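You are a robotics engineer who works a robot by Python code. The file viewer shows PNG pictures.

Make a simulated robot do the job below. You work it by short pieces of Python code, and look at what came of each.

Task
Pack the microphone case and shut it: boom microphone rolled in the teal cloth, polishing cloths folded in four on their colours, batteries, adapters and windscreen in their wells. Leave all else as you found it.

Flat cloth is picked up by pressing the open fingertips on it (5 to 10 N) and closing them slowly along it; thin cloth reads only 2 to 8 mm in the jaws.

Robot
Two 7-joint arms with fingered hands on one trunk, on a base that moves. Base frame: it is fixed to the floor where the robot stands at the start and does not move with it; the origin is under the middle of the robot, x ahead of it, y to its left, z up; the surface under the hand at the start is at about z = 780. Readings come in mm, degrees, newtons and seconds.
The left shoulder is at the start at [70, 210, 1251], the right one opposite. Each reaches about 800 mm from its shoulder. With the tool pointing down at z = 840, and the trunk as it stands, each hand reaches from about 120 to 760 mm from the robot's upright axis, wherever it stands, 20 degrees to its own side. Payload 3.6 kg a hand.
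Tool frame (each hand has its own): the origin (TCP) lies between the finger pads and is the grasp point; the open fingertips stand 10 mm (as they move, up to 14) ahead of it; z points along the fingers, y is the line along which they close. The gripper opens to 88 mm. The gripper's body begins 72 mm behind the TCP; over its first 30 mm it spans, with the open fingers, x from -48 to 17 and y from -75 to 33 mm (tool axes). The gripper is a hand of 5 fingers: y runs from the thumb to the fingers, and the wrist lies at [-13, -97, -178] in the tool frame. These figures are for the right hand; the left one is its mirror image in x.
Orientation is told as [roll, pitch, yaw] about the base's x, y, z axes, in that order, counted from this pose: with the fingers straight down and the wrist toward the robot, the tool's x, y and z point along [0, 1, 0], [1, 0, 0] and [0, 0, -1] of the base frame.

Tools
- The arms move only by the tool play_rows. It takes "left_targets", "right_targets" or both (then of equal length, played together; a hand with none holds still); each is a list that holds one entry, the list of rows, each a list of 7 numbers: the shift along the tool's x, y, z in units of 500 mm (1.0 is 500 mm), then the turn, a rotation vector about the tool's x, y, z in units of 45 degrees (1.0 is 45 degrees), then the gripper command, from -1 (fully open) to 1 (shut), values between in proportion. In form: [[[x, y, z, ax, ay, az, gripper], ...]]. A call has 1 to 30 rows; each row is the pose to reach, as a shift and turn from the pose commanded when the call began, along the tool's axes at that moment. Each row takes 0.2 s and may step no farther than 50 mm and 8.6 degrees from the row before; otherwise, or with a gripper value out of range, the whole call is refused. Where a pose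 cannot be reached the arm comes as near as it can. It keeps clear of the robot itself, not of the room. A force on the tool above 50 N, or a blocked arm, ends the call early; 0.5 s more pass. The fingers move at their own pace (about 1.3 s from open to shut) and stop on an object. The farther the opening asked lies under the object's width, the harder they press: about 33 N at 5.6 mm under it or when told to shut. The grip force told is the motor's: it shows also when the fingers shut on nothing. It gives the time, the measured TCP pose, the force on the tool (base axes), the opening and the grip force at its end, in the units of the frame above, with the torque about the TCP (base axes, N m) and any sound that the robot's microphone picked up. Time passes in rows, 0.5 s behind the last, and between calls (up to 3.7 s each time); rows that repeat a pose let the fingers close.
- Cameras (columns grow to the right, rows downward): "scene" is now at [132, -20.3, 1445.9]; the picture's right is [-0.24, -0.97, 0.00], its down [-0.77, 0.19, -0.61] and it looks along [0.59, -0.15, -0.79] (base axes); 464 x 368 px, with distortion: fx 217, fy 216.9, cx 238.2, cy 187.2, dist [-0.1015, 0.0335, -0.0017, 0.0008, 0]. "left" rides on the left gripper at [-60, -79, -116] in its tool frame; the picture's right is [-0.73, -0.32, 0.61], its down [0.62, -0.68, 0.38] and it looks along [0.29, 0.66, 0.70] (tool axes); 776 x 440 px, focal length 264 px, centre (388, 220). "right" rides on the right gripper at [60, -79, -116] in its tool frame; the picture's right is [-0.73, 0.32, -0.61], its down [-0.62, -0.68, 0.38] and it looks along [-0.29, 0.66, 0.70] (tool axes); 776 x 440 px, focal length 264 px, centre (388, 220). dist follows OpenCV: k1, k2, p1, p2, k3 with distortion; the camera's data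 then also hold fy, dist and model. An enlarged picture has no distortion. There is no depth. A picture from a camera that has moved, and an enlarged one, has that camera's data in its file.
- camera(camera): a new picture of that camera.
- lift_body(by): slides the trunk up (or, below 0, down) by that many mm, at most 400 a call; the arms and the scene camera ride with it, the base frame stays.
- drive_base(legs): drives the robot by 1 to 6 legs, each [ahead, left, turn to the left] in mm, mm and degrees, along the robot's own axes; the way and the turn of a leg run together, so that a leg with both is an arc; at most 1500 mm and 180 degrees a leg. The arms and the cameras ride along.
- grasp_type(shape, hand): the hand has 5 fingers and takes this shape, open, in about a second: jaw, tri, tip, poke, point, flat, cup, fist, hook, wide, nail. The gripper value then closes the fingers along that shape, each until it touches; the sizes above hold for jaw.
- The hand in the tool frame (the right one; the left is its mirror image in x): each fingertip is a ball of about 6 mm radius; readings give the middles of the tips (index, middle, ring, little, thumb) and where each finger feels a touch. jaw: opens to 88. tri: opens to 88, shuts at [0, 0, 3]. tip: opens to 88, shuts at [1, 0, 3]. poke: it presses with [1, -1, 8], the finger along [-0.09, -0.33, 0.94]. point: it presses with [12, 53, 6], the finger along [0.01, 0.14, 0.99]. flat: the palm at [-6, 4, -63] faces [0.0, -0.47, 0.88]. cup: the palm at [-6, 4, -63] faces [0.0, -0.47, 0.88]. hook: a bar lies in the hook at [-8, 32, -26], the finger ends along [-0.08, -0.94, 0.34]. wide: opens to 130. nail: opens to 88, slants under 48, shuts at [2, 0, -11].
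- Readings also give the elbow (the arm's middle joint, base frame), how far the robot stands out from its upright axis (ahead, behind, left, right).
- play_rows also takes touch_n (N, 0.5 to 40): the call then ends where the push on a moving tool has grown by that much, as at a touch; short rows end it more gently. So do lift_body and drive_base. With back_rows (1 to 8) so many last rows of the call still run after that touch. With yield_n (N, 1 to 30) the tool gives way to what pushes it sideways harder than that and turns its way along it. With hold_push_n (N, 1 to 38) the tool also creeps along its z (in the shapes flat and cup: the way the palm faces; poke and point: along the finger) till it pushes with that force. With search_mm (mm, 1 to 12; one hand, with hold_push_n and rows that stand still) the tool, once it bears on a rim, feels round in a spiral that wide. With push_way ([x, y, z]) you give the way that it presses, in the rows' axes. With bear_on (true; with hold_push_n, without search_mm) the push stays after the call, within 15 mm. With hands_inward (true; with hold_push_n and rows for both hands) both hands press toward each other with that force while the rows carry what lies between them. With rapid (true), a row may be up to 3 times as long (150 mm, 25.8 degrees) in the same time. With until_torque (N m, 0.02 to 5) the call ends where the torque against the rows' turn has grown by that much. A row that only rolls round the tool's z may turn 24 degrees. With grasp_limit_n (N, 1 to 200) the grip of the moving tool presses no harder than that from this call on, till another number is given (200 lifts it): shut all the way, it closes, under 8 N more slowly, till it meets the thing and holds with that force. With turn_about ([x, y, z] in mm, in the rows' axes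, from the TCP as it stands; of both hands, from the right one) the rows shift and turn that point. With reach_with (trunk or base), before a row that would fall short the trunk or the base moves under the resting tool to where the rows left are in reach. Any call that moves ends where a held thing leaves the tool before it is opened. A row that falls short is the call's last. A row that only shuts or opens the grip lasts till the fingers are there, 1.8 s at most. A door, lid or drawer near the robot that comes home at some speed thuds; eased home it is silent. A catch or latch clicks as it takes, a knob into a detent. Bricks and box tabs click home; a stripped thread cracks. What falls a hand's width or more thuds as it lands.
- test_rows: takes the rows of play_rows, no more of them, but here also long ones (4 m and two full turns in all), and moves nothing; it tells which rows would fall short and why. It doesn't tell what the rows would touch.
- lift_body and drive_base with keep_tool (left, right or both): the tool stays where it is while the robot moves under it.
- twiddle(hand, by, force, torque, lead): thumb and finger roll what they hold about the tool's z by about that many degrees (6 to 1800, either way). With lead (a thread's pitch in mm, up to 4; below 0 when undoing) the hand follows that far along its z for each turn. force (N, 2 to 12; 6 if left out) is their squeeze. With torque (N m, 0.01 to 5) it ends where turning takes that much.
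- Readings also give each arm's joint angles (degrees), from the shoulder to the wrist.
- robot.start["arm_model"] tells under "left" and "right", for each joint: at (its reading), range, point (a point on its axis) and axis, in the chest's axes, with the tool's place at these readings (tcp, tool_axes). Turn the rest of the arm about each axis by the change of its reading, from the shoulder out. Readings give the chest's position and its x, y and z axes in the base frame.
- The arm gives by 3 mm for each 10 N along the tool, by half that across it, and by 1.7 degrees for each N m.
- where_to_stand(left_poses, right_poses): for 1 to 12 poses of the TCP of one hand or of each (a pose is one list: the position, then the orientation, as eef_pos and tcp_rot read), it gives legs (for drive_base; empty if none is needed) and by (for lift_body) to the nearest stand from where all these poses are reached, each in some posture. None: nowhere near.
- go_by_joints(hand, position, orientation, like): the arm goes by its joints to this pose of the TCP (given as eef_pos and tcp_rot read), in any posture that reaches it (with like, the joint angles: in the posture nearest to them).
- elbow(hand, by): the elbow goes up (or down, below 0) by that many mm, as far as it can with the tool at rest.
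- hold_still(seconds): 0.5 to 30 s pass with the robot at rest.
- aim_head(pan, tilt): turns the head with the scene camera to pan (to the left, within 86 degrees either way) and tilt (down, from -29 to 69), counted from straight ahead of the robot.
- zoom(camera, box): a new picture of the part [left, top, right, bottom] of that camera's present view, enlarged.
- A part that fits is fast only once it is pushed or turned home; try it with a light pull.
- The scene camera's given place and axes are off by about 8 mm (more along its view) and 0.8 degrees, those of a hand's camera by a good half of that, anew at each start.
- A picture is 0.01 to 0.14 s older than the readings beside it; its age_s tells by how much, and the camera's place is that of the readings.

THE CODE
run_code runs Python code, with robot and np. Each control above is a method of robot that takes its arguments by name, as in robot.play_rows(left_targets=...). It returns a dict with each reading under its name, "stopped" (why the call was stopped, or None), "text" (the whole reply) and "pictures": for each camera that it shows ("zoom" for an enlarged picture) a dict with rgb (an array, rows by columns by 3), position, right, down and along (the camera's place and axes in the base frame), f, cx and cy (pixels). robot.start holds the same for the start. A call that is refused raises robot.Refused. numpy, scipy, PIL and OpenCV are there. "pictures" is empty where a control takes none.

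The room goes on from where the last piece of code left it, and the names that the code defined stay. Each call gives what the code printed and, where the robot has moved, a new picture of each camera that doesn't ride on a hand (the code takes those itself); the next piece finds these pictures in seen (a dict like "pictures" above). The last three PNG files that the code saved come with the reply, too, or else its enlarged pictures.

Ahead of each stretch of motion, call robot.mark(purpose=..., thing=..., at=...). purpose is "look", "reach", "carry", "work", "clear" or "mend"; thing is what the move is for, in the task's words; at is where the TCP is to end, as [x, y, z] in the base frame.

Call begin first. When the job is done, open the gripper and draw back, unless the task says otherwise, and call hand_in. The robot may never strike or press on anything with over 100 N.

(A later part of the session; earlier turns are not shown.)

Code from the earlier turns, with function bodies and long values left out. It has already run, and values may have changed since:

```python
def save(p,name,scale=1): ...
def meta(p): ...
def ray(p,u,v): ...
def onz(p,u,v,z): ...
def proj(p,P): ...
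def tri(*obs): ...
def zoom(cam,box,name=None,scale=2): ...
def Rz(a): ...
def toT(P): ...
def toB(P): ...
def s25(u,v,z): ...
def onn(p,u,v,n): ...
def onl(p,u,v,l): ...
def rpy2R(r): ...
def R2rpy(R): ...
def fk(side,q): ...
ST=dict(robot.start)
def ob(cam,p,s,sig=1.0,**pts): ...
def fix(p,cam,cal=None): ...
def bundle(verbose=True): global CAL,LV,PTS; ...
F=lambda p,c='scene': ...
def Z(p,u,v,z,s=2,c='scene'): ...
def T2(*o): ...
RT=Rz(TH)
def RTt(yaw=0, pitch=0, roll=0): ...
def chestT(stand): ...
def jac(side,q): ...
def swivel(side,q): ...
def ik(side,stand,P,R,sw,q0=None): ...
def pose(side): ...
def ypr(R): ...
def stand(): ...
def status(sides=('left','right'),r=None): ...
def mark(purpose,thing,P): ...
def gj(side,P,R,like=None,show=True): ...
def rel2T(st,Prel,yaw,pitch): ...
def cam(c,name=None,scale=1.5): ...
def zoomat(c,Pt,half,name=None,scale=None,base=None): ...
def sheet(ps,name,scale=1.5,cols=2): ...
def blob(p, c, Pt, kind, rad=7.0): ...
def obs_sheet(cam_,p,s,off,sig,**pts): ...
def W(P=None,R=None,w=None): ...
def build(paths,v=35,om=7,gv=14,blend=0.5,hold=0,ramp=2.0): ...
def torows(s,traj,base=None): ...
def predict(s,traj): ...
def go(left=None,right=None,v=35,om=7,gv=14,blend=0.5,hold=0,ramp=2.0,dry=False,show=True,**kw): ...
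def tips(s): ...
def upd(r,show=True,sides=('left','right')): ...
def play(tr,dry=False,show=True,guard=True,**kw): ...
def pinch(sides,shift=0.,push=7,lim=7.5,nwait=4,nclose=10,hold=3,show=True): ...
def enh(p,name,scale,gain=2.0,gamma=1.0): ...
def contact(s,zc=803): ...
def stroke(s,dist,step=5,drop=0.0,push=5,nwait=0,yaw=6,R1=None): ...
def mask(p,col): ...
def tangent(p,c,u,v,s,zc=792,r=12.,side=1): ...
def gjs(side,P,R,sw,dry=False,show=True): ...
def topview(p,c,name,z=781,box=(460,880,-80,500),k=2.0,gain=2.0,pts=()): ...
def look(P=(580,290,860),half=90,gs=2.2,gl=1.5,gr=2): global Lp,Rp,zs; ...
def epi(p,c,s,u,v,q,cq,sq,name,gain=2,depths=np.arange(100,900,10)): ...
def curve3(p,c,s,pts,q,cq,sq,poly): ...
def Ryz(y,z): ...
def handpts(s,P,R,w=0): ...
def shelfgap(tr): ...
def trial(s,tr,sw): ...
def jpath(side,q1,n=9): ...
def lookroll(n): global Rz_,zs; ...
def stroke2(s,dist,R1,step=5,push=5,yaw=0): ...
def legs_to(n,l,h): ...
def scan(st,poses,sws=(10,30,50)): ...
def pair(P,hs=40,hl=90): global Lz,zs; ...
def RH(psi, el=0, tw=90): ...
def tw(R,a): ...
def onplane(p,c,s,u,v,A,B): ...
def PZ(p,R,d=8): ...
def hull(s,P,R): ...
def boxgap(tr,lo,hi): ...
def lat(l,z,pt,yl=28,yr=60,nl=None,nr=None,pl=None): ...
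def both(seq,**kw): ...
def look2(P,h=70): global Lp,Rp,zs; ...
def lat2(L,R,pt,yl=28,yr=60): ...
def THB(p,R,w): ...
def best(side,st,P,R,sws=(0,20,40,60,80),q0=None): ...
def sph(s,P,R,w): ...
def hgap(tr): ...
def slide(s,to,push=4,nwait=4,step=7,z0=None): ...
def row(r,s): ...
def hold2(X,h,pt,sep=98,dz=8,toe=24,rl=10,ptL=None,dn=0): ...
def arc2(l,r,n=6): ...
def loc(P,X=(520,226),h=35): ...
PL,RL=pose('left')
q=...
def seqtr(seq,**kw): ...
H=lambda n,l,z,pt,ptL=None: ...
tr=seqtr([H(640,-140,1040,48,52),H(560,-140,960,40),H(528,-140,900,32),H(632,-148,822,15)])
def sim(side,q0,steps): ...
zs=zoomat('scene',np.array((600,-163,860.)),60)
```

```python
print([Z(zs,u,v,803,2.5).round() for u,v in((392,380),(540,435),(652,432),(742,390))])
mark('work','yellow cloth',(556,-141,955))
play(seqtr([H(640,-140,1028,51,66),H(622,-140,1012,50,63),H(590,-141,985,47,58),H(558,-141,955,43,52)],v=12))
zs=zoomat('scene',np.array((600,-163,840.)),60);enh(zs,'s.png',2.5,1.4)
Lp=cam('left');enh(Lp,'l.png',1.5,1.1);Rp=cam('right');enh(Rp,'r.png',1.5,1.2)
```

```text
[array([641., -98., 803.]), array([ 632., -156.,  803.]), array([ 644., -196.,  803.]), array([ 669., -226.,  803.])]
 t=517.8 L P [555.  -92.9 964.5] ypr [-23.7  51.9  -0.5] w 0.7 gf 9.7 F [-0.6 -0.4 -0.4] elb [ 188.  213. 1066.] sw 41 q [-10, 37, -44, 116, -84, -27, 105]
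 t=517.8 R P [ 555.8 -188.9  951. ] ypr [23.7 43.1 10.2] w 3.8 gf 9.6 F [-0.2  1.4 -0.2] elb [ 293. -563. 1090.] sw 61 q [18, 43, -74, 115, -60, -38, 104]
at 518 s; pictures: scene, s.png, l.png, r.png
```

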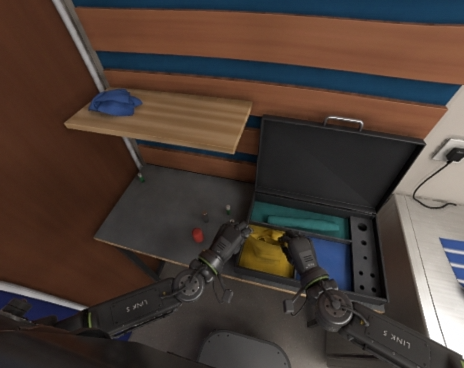

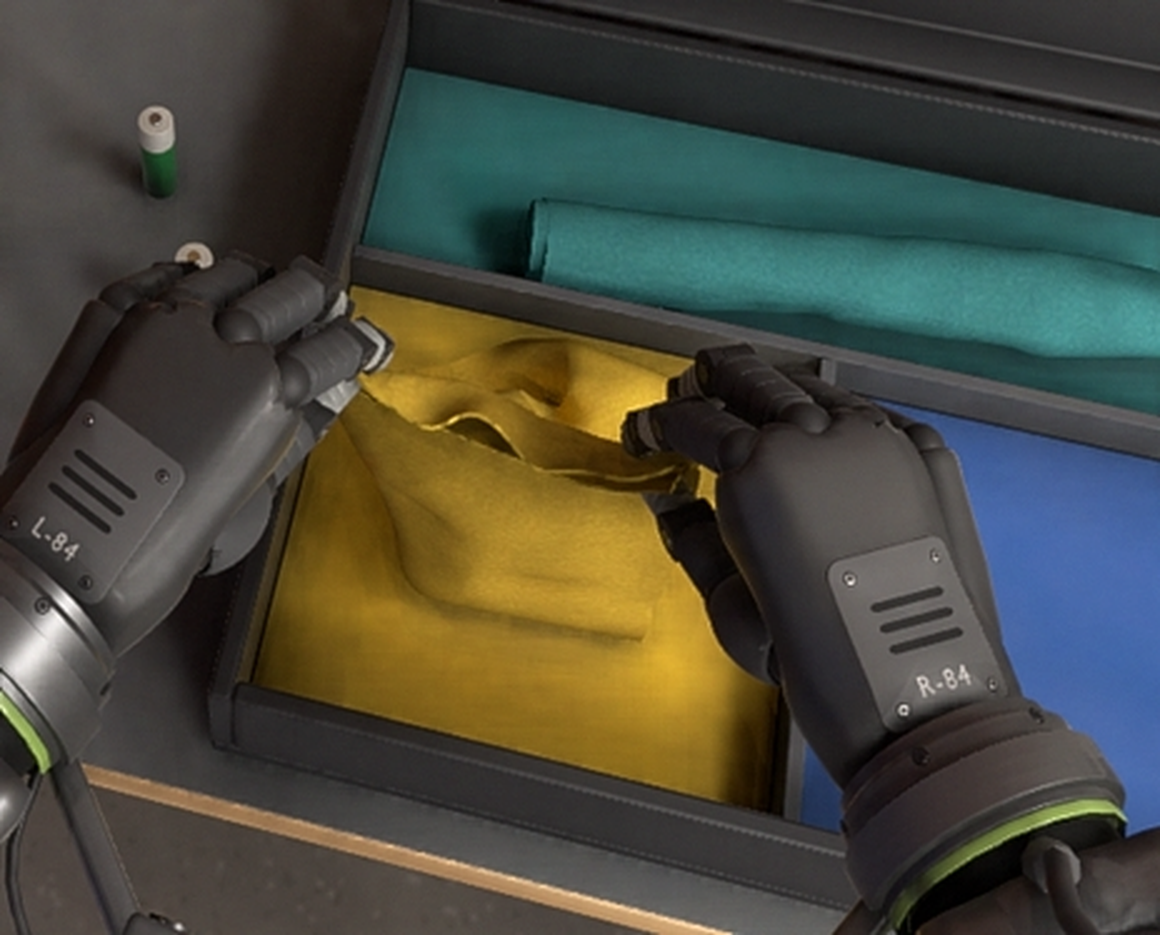

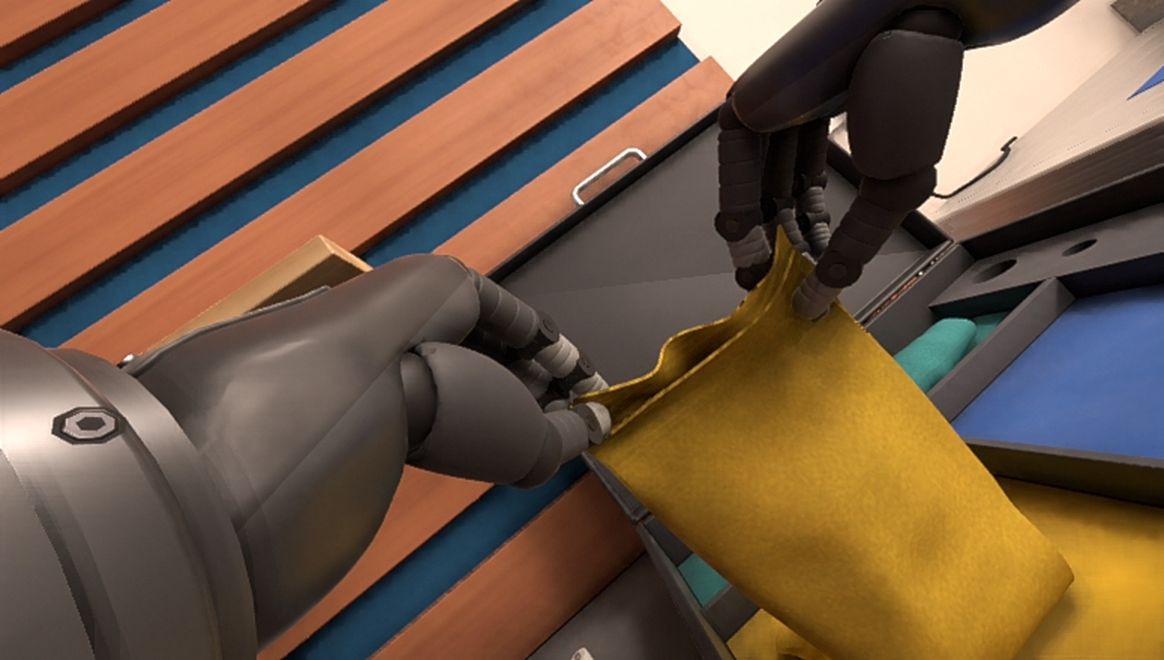

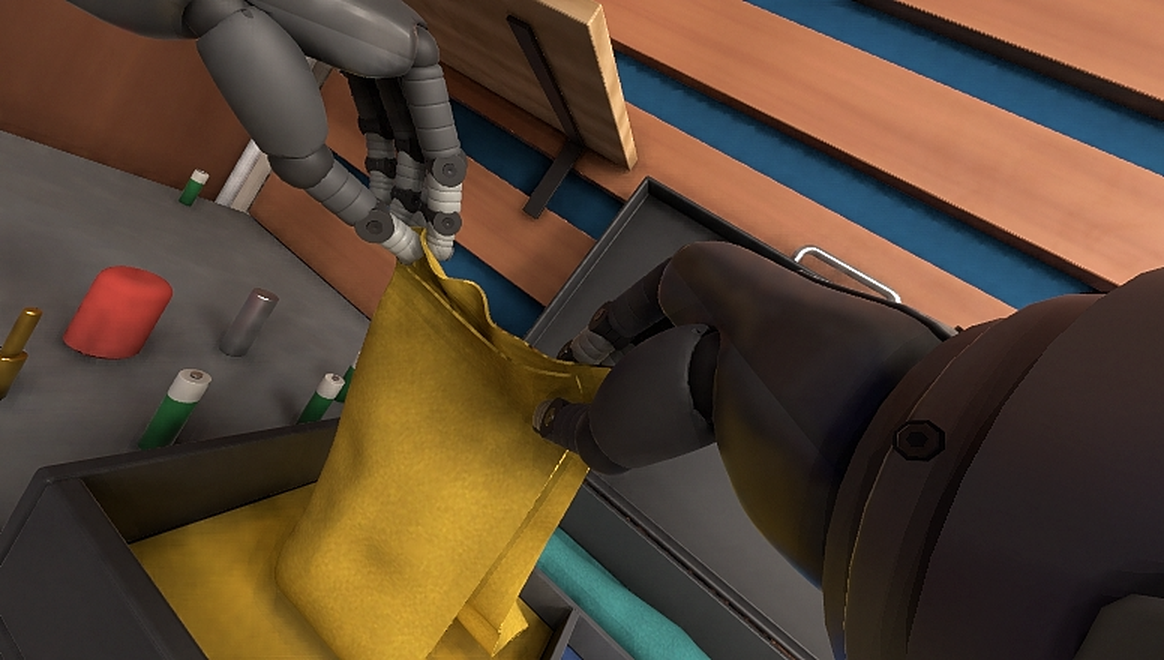

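```python
z2=zoomat('scene',np.array((630,-163,800.)),39);enh(z2,'s.png',2.5,1.5)
zr=zoom('right',[200,300,447,440]);enh(zr,'r.png',1.5,1.5)
topview(z2,'scene','t.png',z=793,box=(490,700,-270,-60),k=4,gain=1.5)
```

```text
at 518 s; pictures: s.png, r.png, t.png
```

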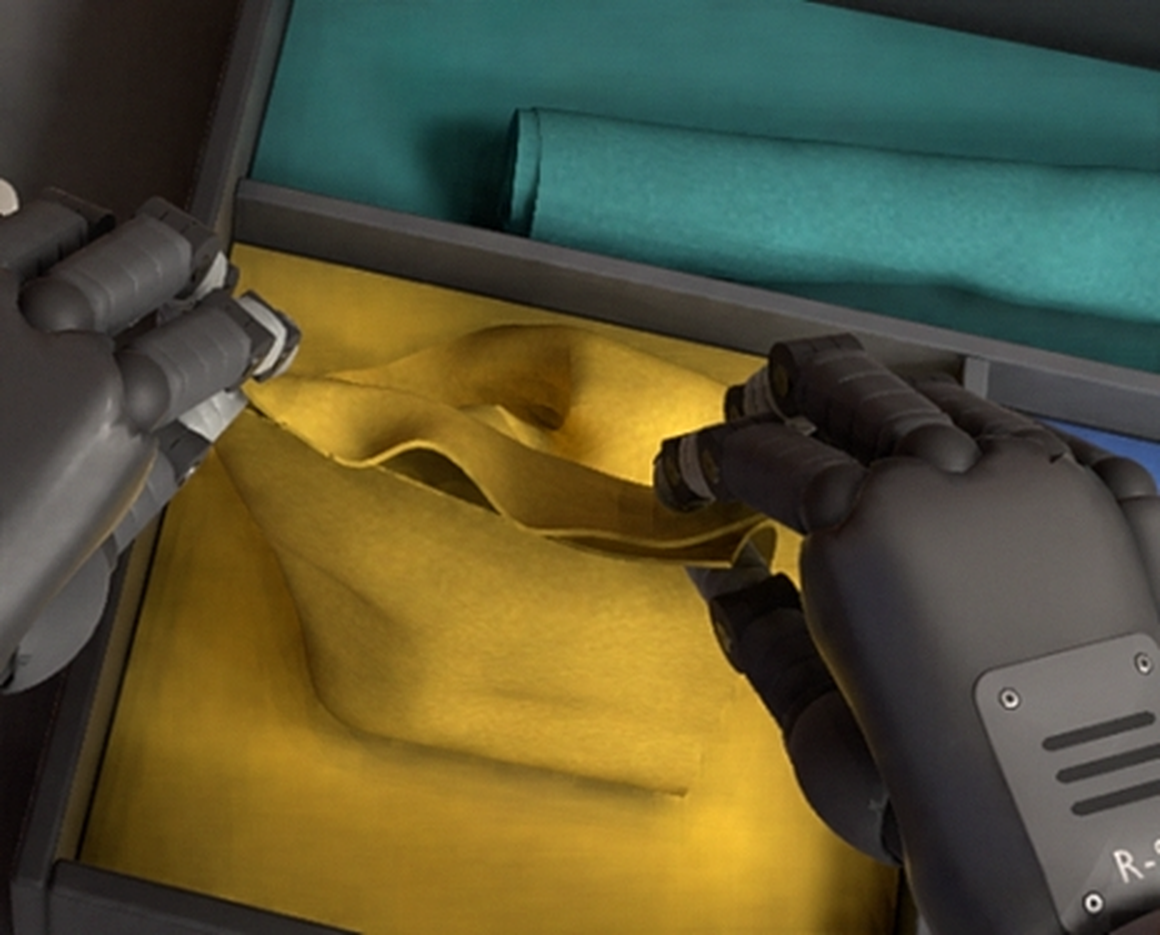

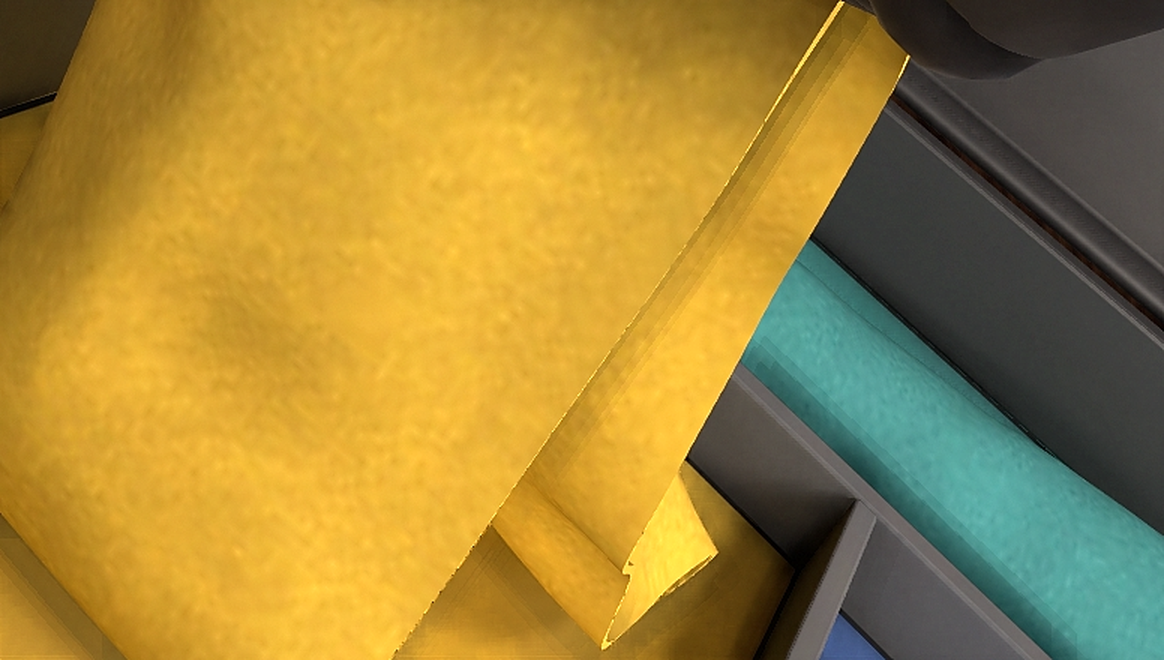

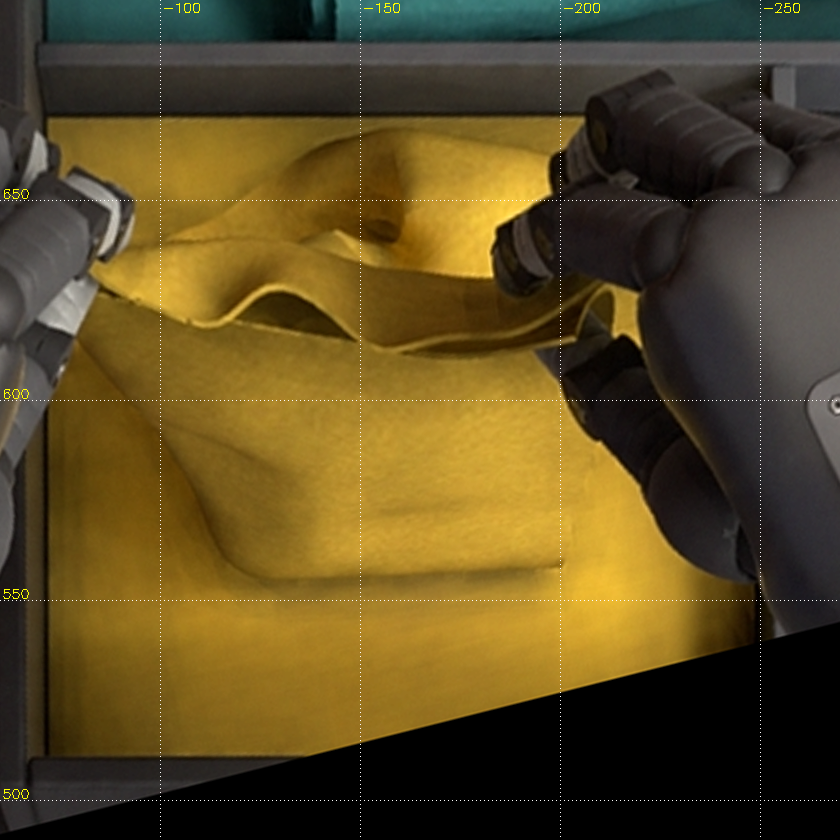

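```python
mark('mend','yellow cloth',(680,-141,1056))
play(seqtr([H(590,-141,1005,46,56),H(635,-141,1056,48,58),H(682,-141,1058,48,58)],v=24))
zs=zoomat('scene',np.array((650,-163,860.)),55);enh(zs,'s.png',2.5,1.4)
```

```text
t=520.8 L P [ 678.4  -92.3 1068.6] ypr [-25.   58.4   0.9] w 0.7 gf 10.2 F [ 0.4 -1.2  0.3] elb [ 293.  206. 1071.] sw 48 q [13, 36, -43, 114, -54, -24, 86]
 t=520.8 R P [ 677.3 -187.3 1053.4] ypr [24.1 47.6  9.7] w 3.8 gf 9.8 F [-0.1  0.9  1.1] elb [ 372. -558. 1129.] sw 68 q [38, 41, -71, 112, -36, -33, 94]
at 522 s; pictures: scene, s.png
```

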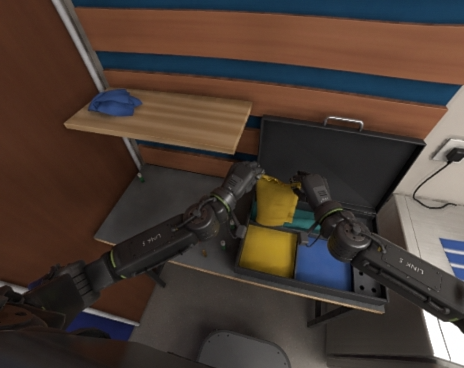

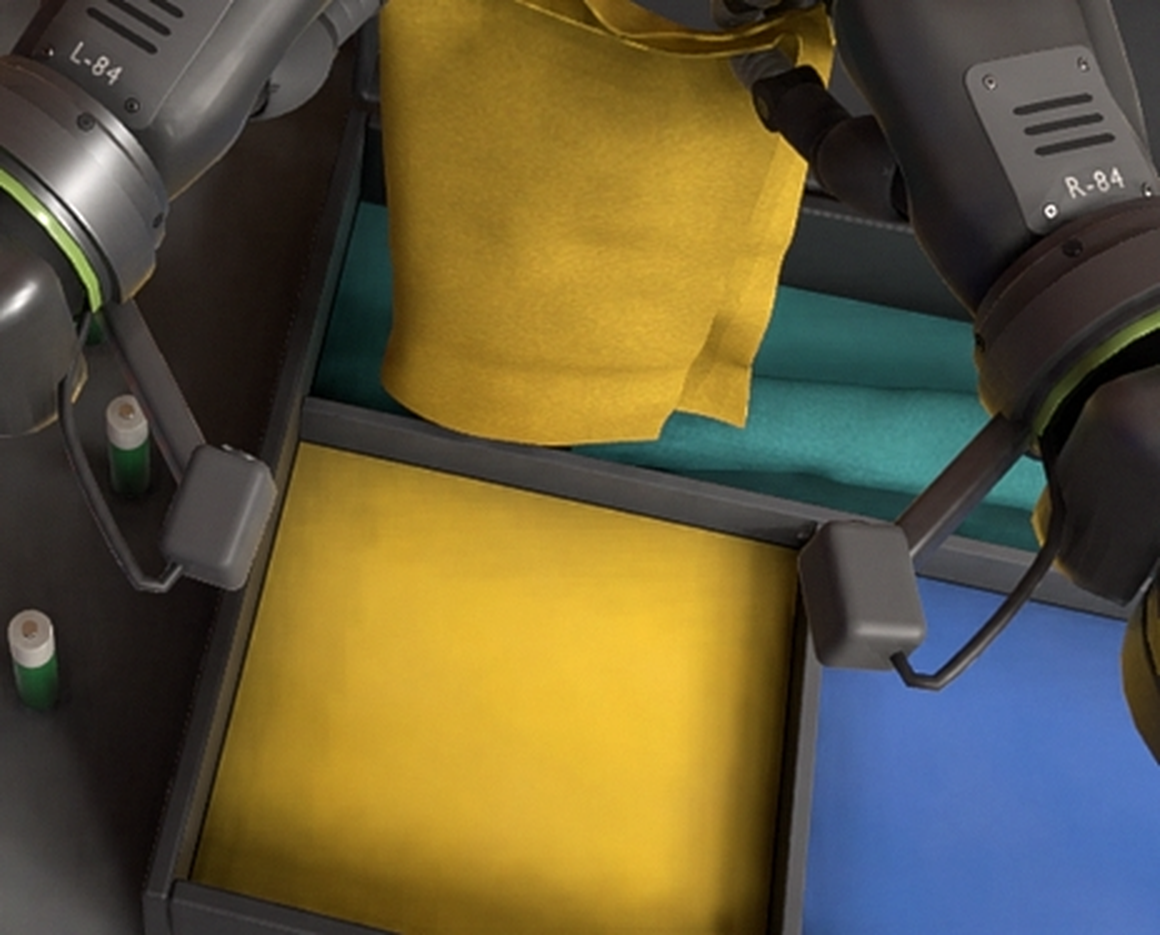

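```python
mark('work','yellow cloth',(640,-141,1031))
play(seqtr([H(672,-141,1050,48,58),H(655,-141,1037,48,57),H(640,-141,1031,47,56)],v=10))
zs=zoomat('scene',np.array((630,-163,830.)),45);enh(zs,'s.png',2.5,1.4)
Rp=cam('right');enh(Rp,'r.png',1.5,1.2)
```

```text
t=523.8 L P [ 638.1  -95.8 1038.8] ypr [-23.7  55.9  -0.1] w 0.7 gf 10.0 F [-0.6 -0.4  0.4] elb [ 258.  210. 1065.] sw 46 q [5, 37, -43, 117, -59, -26, 87]
 t=523.8 R P [ 639.7 -189.9 1027. ] ypr [24.1 47.3  9.8] w 3.8 gf 9.6 F [ 0.2  0.4 -0.6] elb [ 343. -566. 1115.] sw 65 q [30, 43, -70, 115, -44, -34, 96]
at 525 s; pictures: scene, s.png, r.png
```

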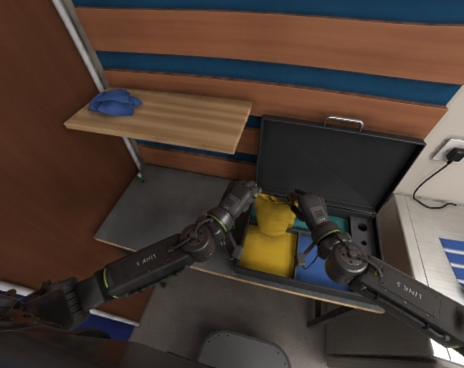

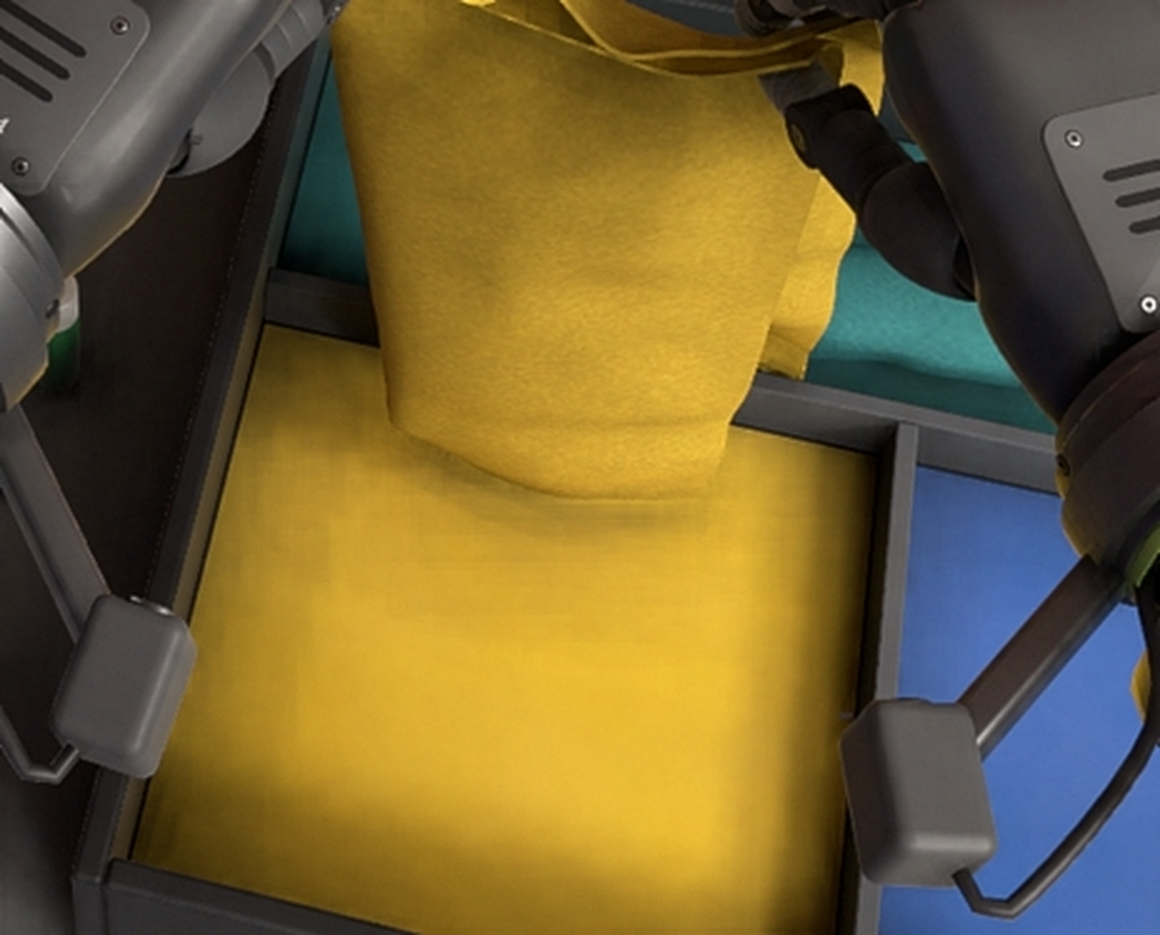

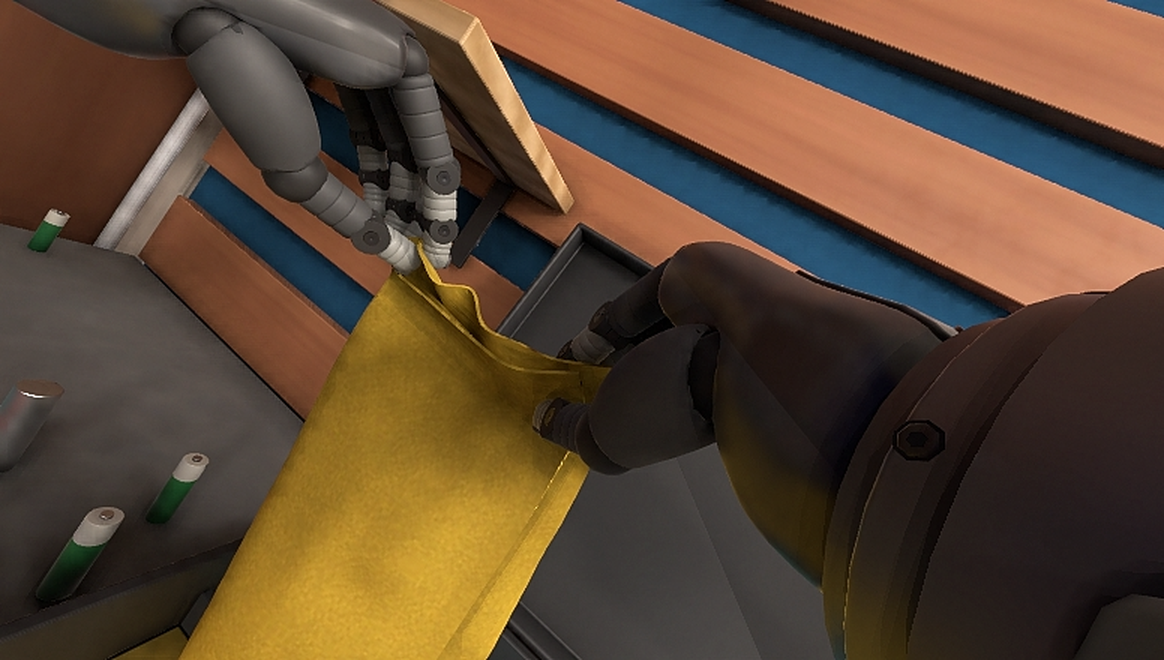

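```python
H=lambda n,l,z,pt,ptL=None,dn=0: hold2((n,l,z),0,pt,sep=92,dz=14,ptL=ptL,dn=dn)
play(seqtr([H(634,-141,1054,47,56,6),H(646,-141,1052,47,56,12),H(651,-141,1040,47,56,12)],v=9))
zs=zoomat('scene',np.array((630,-163,830.)),45);enh(zs,'s.png',2.5,1.4)
```

```text
t=527.3 L P [ 653.2  -93.4 1050.8] ypr [-23.7  56.   -0.2] w 0.6 gf 10.1 F [-0.5 -0.9 -0.4] elb [ 267.  212. 1073.] sw 48 q [9, 37, -43, 117, -54, -26, 85]
 t=527.3 R P [ 643.4 -188.7 1034.3] ypr [24.2 46.6  9.9] w 3.8 gf 10.3 F [-0.   1.4 -0.1] elb [ 349. -565. 1125.] sw 66 q [33, 43, -71, 116, -40, -35, 95]
at 528 s; pictures: scene, s.png
```

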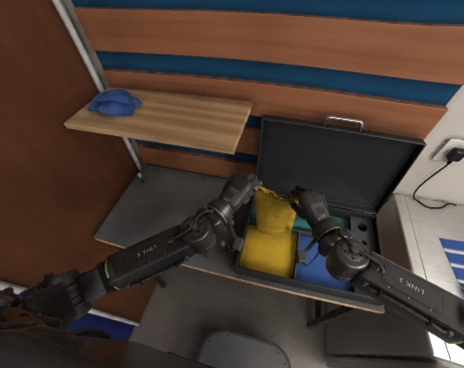

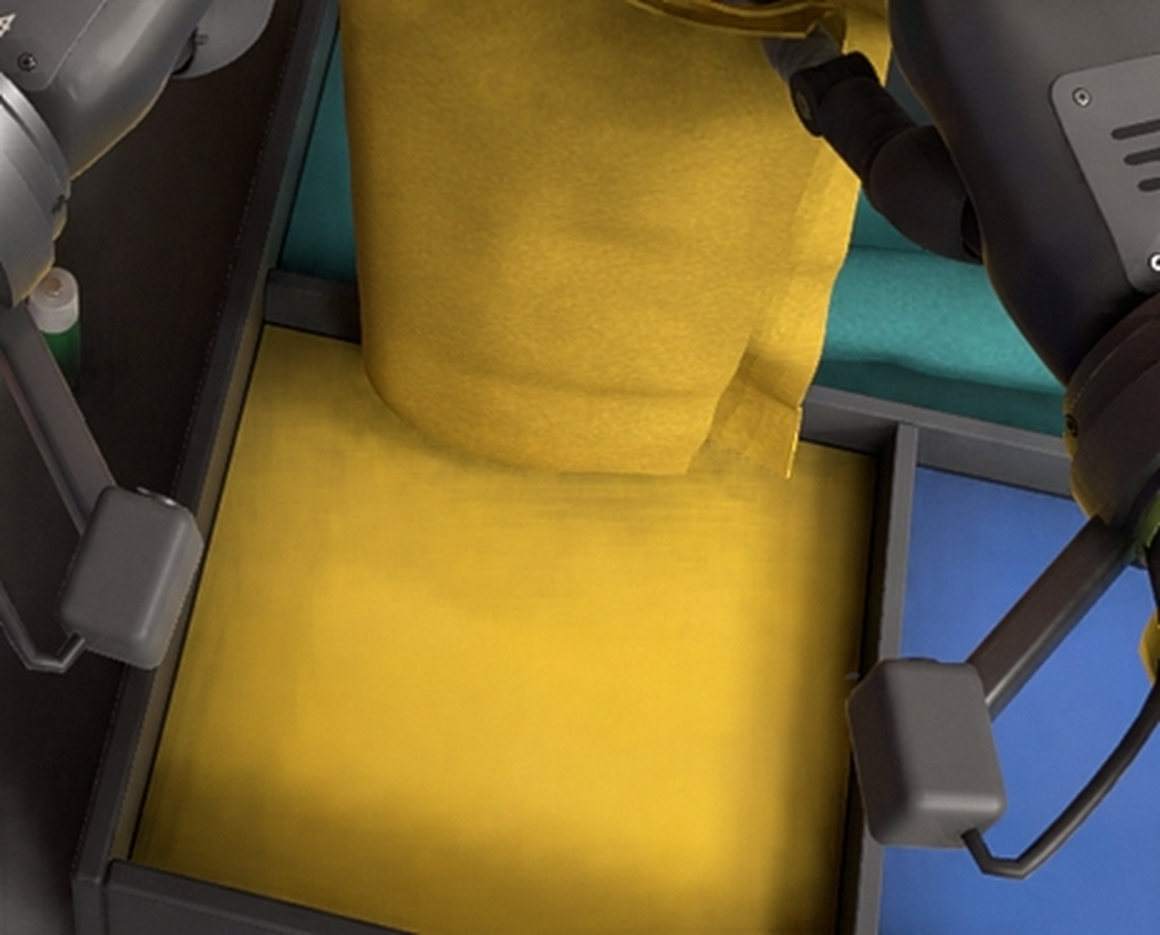

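```python
mark('work','yellow cloth',(520,-141,1042))
play(seqtr([H(600,-141,1046,47,56,10),H(522,-141,1046,47,56,6)],v=18))
zs=zoomat('scene',np.array((540,-163,850.)),50);enh(zs,'s.png',2.5,1.4)
Rp=cam('right');enh(Rp,'r.png',1.5,1.2)
```

```text
t=530.8 L P [ 522.1  -94.1 1055.7] ypr [-24.1  55.8  -0.2] w 0.6 gf 9.7 F [-0.4 -0.7 -0.5] elb [ 182.  245. 1088.] sw 43 q [-13, 44, -44, 135, -72, -34, 89]
 t=530.8 R P [ 516.5 -188.3 1041.8] ypr [23.6 47.3 10.8] w 3.8 gf 9.5 F [ 0.4  0.7 -0.3] elb [ 287. -589. 1113.] sw 59 q [18, 49, -75, 135, -54, -47, 92]
at 532 s; pictures: scene, s.png, r.png
```

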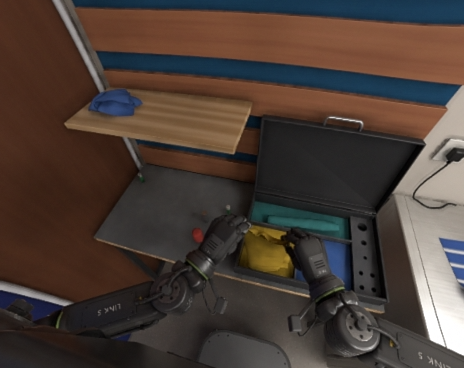

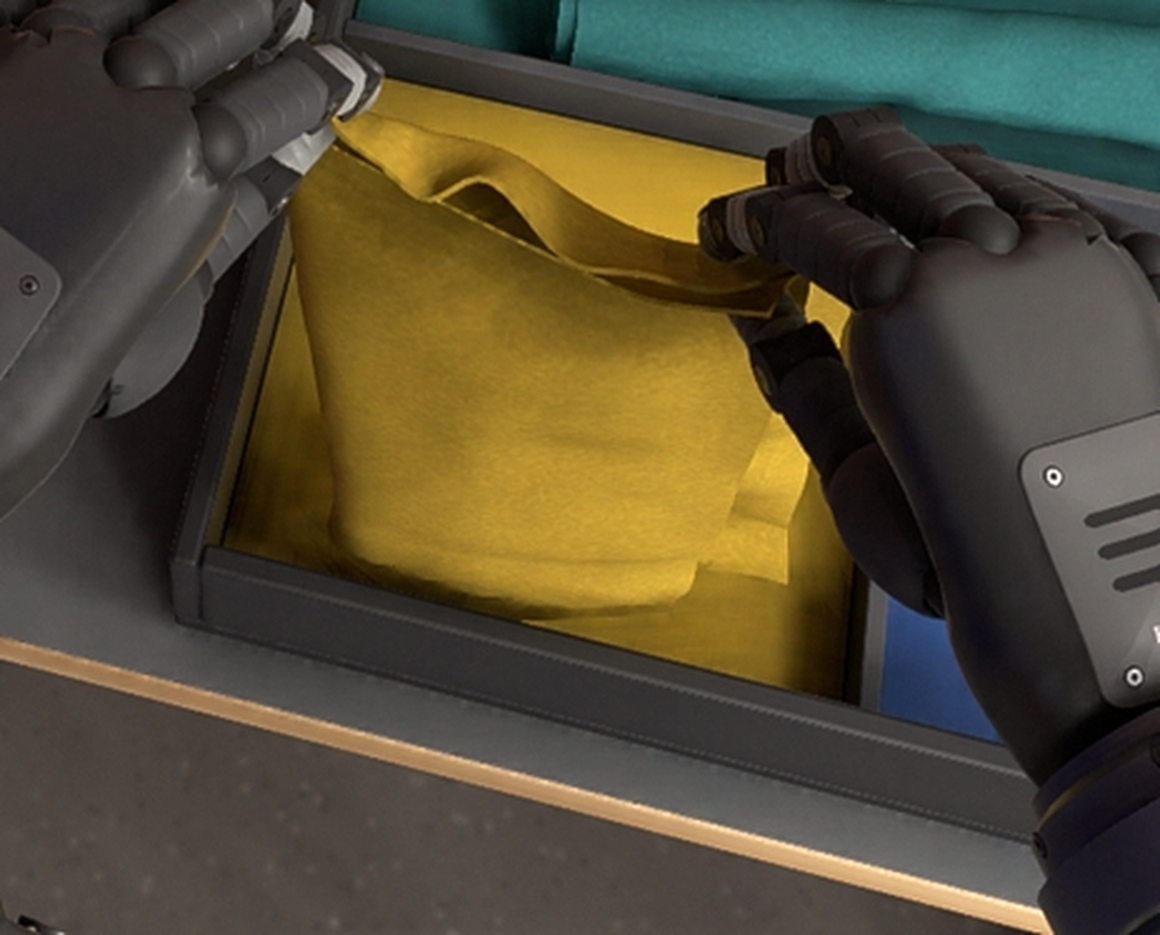

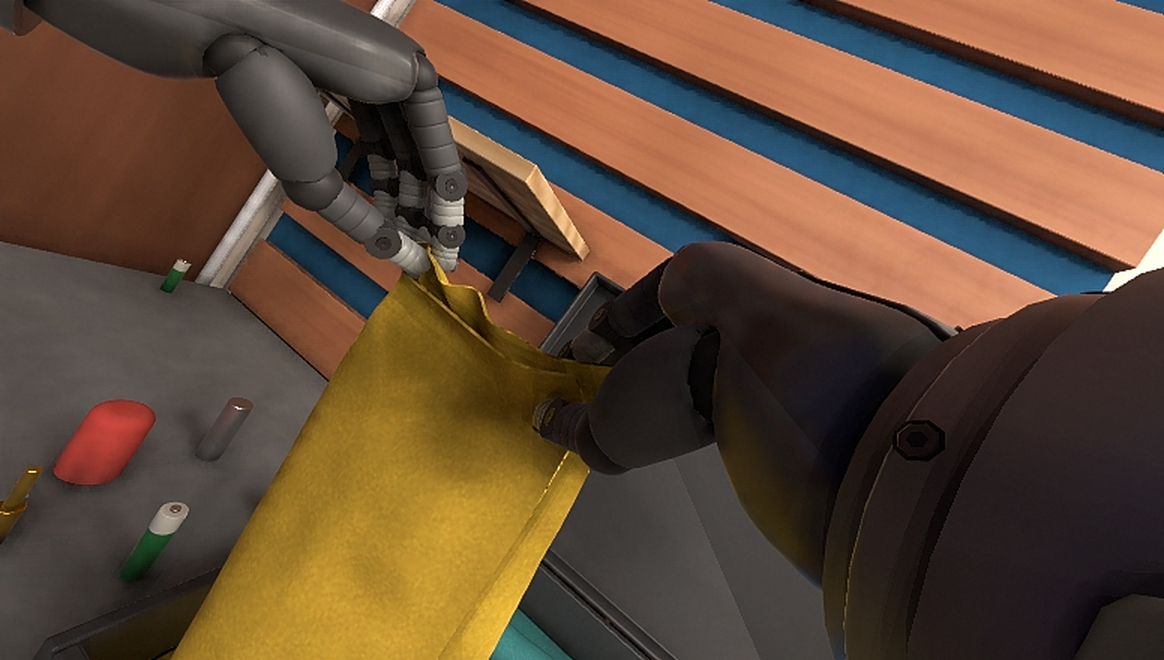

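```python
mark('work','yellow cloth',(640,-141,942))
play(seqtr([H(523,-141,1035,46,55,6),H(540,-141,1027,45,53,5),H(568,-141,1015,43,50,4),H(598,-141,994,40,46,2),H(624,-141,968,37,42),H(640,-141,942,34,38)],v=11,blend=.4))
zs=zoomat('scene',np.array((580,-163,850.)),50);enh(zs,'s.png',2.5,1.4)
Lp=cam('left');enh(Lp,'l.png',1.5,1.1);Rp=cam('right');enh(Rp,'r.png',1.5,1.2)
```

```text
t=536.6 L P [638.  -93.3 952.3] ypr [-24.2  38.    0.2] w 0.7 gf 9.5 F [ 0.5 -2.3 -0.2] elb [ 290.  221. 1080.] sw 54 q [14, 39, -54, 110, -35, -32, 73]
 t=536.6 R P [ 636.8 -189.4  938.6] ypr [24.2 34.   9.5] w 3.8 gf 9.8 F [0.6 1.3 0.4] elb [ 356. -545. 1111.] sw 68 q [33, 39, -76, 105, -32, -33, 92]
at 537 s; pictures: scene, s.png, l.png, r.png
```

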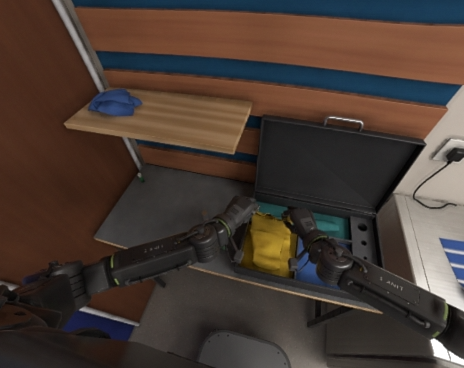

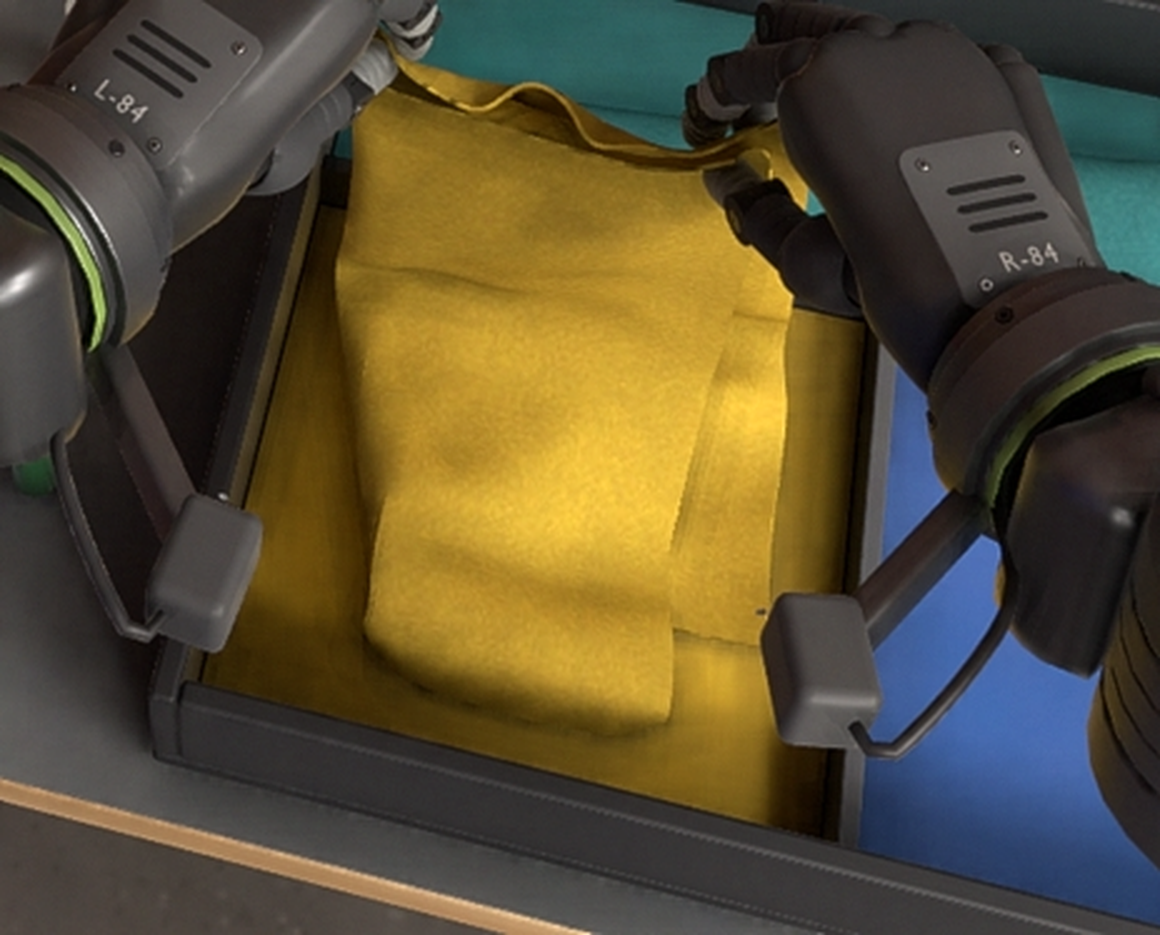

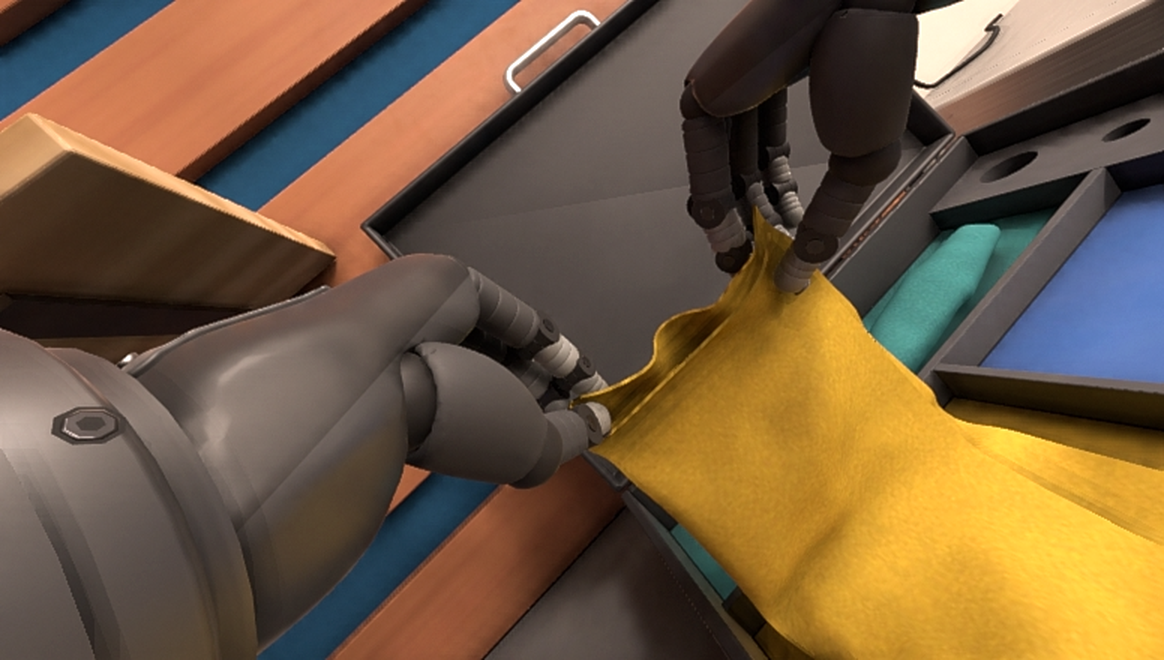

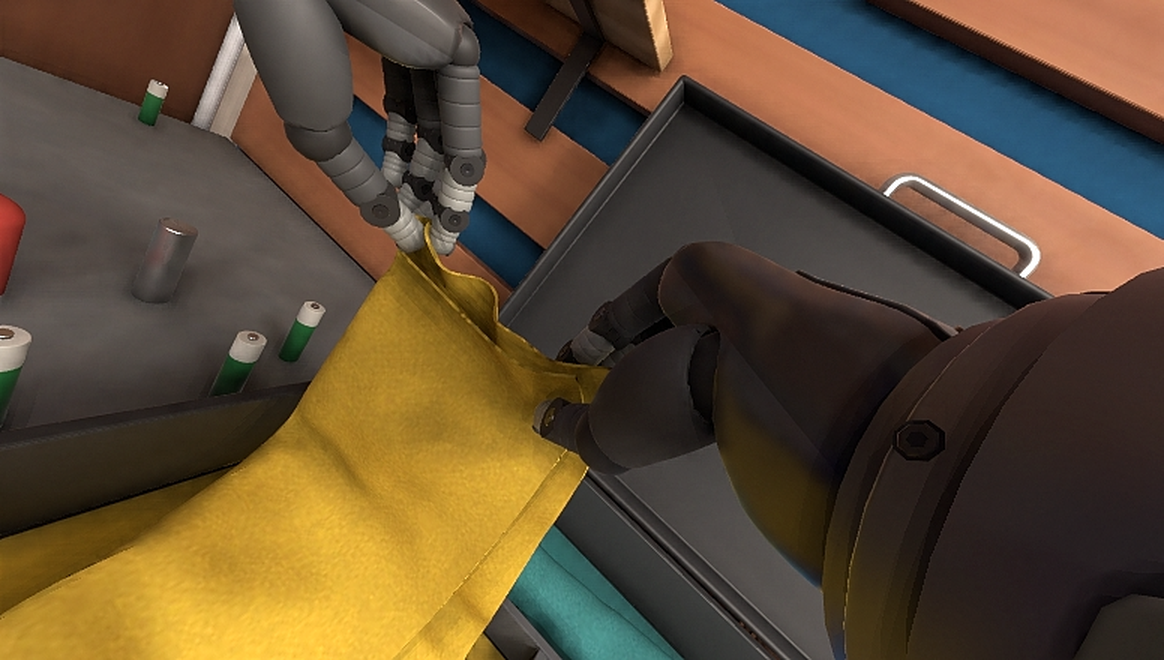

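```python
z2=zoomat('scene',np.array((545,-163,800.)),39);enh(z2,'s.png',2.5,1.7)
topview(z2,'scene','t.png',z=793,box=(490,700,-270,-60),k=4,gain=1.6)
```

```text
at 537 s; pictures: s.png, t.png
```

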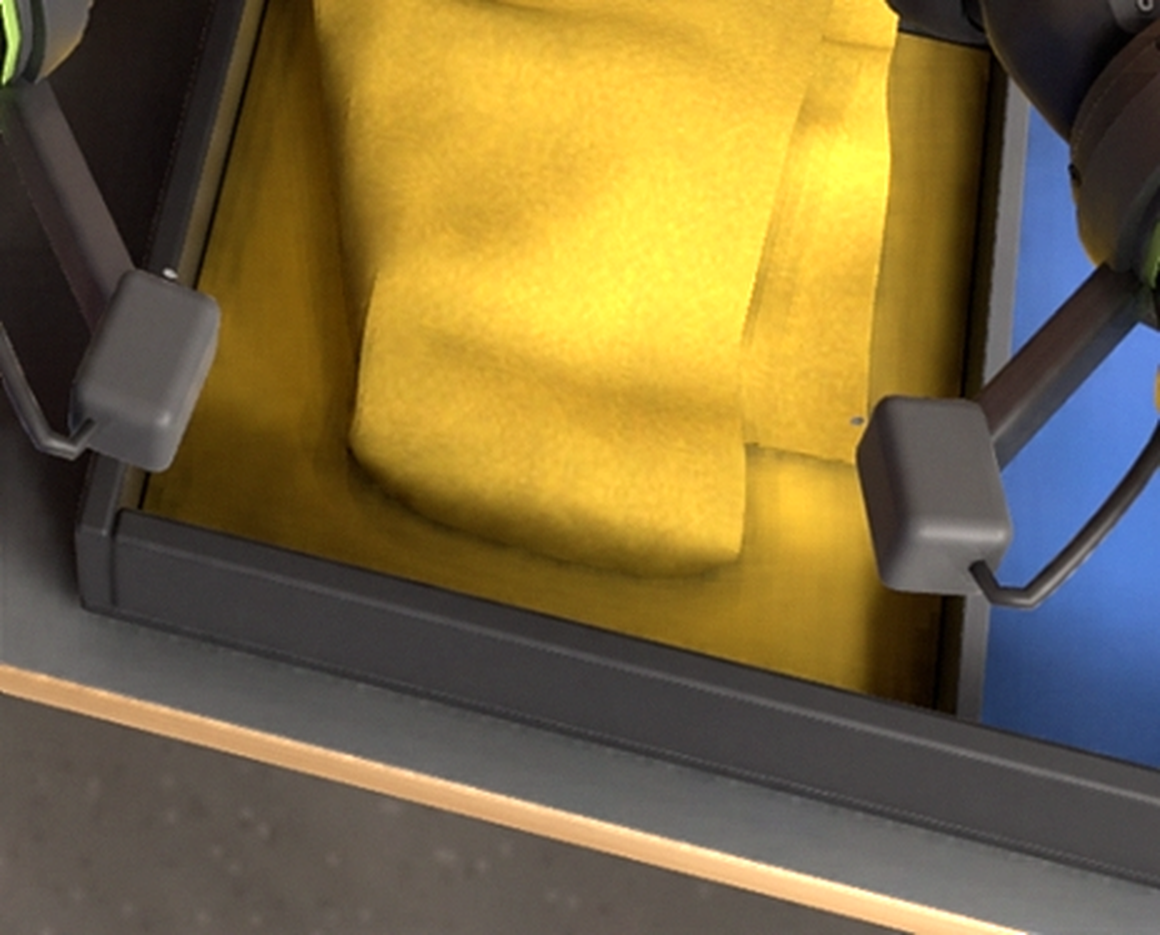

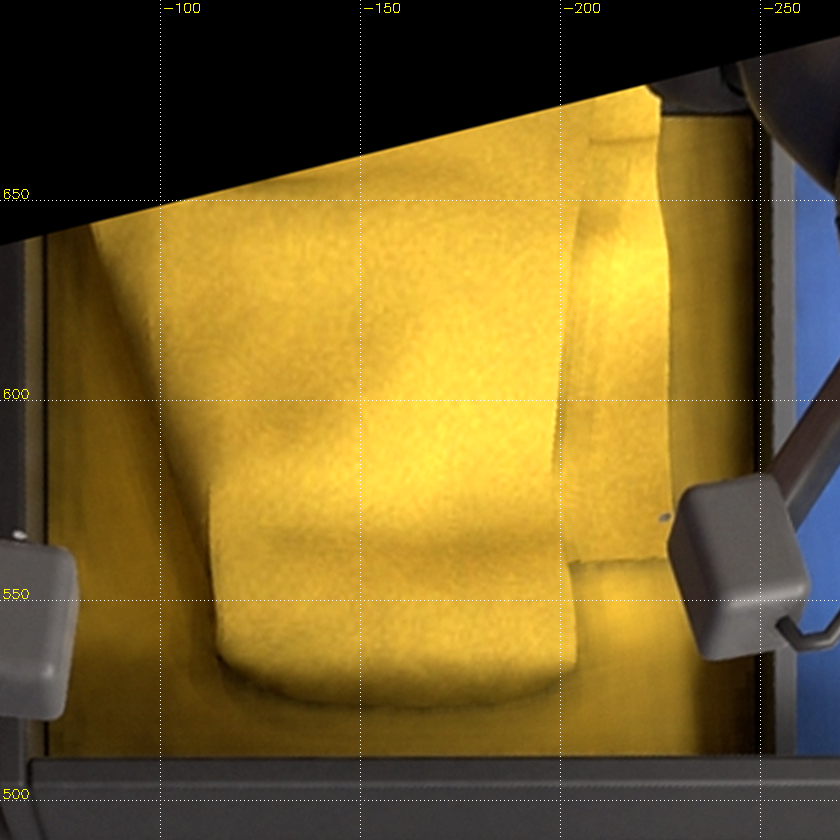

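```python
polyS=[(810,165),(805,205),(797,260),(790,310),(785,350),(787,400),(782,470),(774,540),(770,600),(768,645)]
c=curve3(Lp,'left',1.5,[(822,272),(862,320),(875,345),(915,375),(940,405),(960,420),(1020,432),(1090,450),(1160,463)],zs,'scene',2.5,polyS)
print(c.round(1))
E=Z(zs,768,645,792,2.5);print(E.round(),np.linalg.norm(np.diff(c[:,:3],axis=0),axis=1).sum(),np.linalg.norm(E-c[-1,:3]))
print('A',T2((Lp,'left',1.5,755,207),(zs,'scene',2.5,778,122)),tips('right')[4].round())
c=curve3(Rp,'right',1.5,[(565,455),(530,505),(490,560),(440,615),(400,655)],zs,'scene',2.5,[(760,200),(745,270),(725,340),(705,420),(685,490),(672,550),(672,620),(668,720)])
print(c.round(1))
```

```text
[[ 649.5 -210.1  914.6    1.9]
 [ 656.7 -214.9  879.7    0.2]
 [ 663.4 -217.1  860.2    0.1]
 [ 657.3 -219.4  837.4    0. ]
 [ 660.4 -222.3  811.9    0.1]
 [ 657.6 -223.6  800.3    0.2]
 [ 635.3 -226.2  797.3    0.3]
 [ 615.1 -227.6  793.2    0.3]
 [ 596.2 -227.3  795.2    0.2]]
[ 562. -229.  792.] 180.6383268412934 34.591587442605764
A (array([ 632.3, -194.1,  961.3]), [2.5, 2.5]) [ 632. -190.  934.]
[[ 627.7 -198.7  926.8    2.7]
 [ 643.1 -200.6  890.6    0.1]
 [ 642.3 -202.4  857.3    0.1]
 [ 629.  -201.5  832.2    0.1]
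 [ 613.9 -200.4  822.7    0.2]]
at 537 s; pictures: none, as the robot has not moved
```

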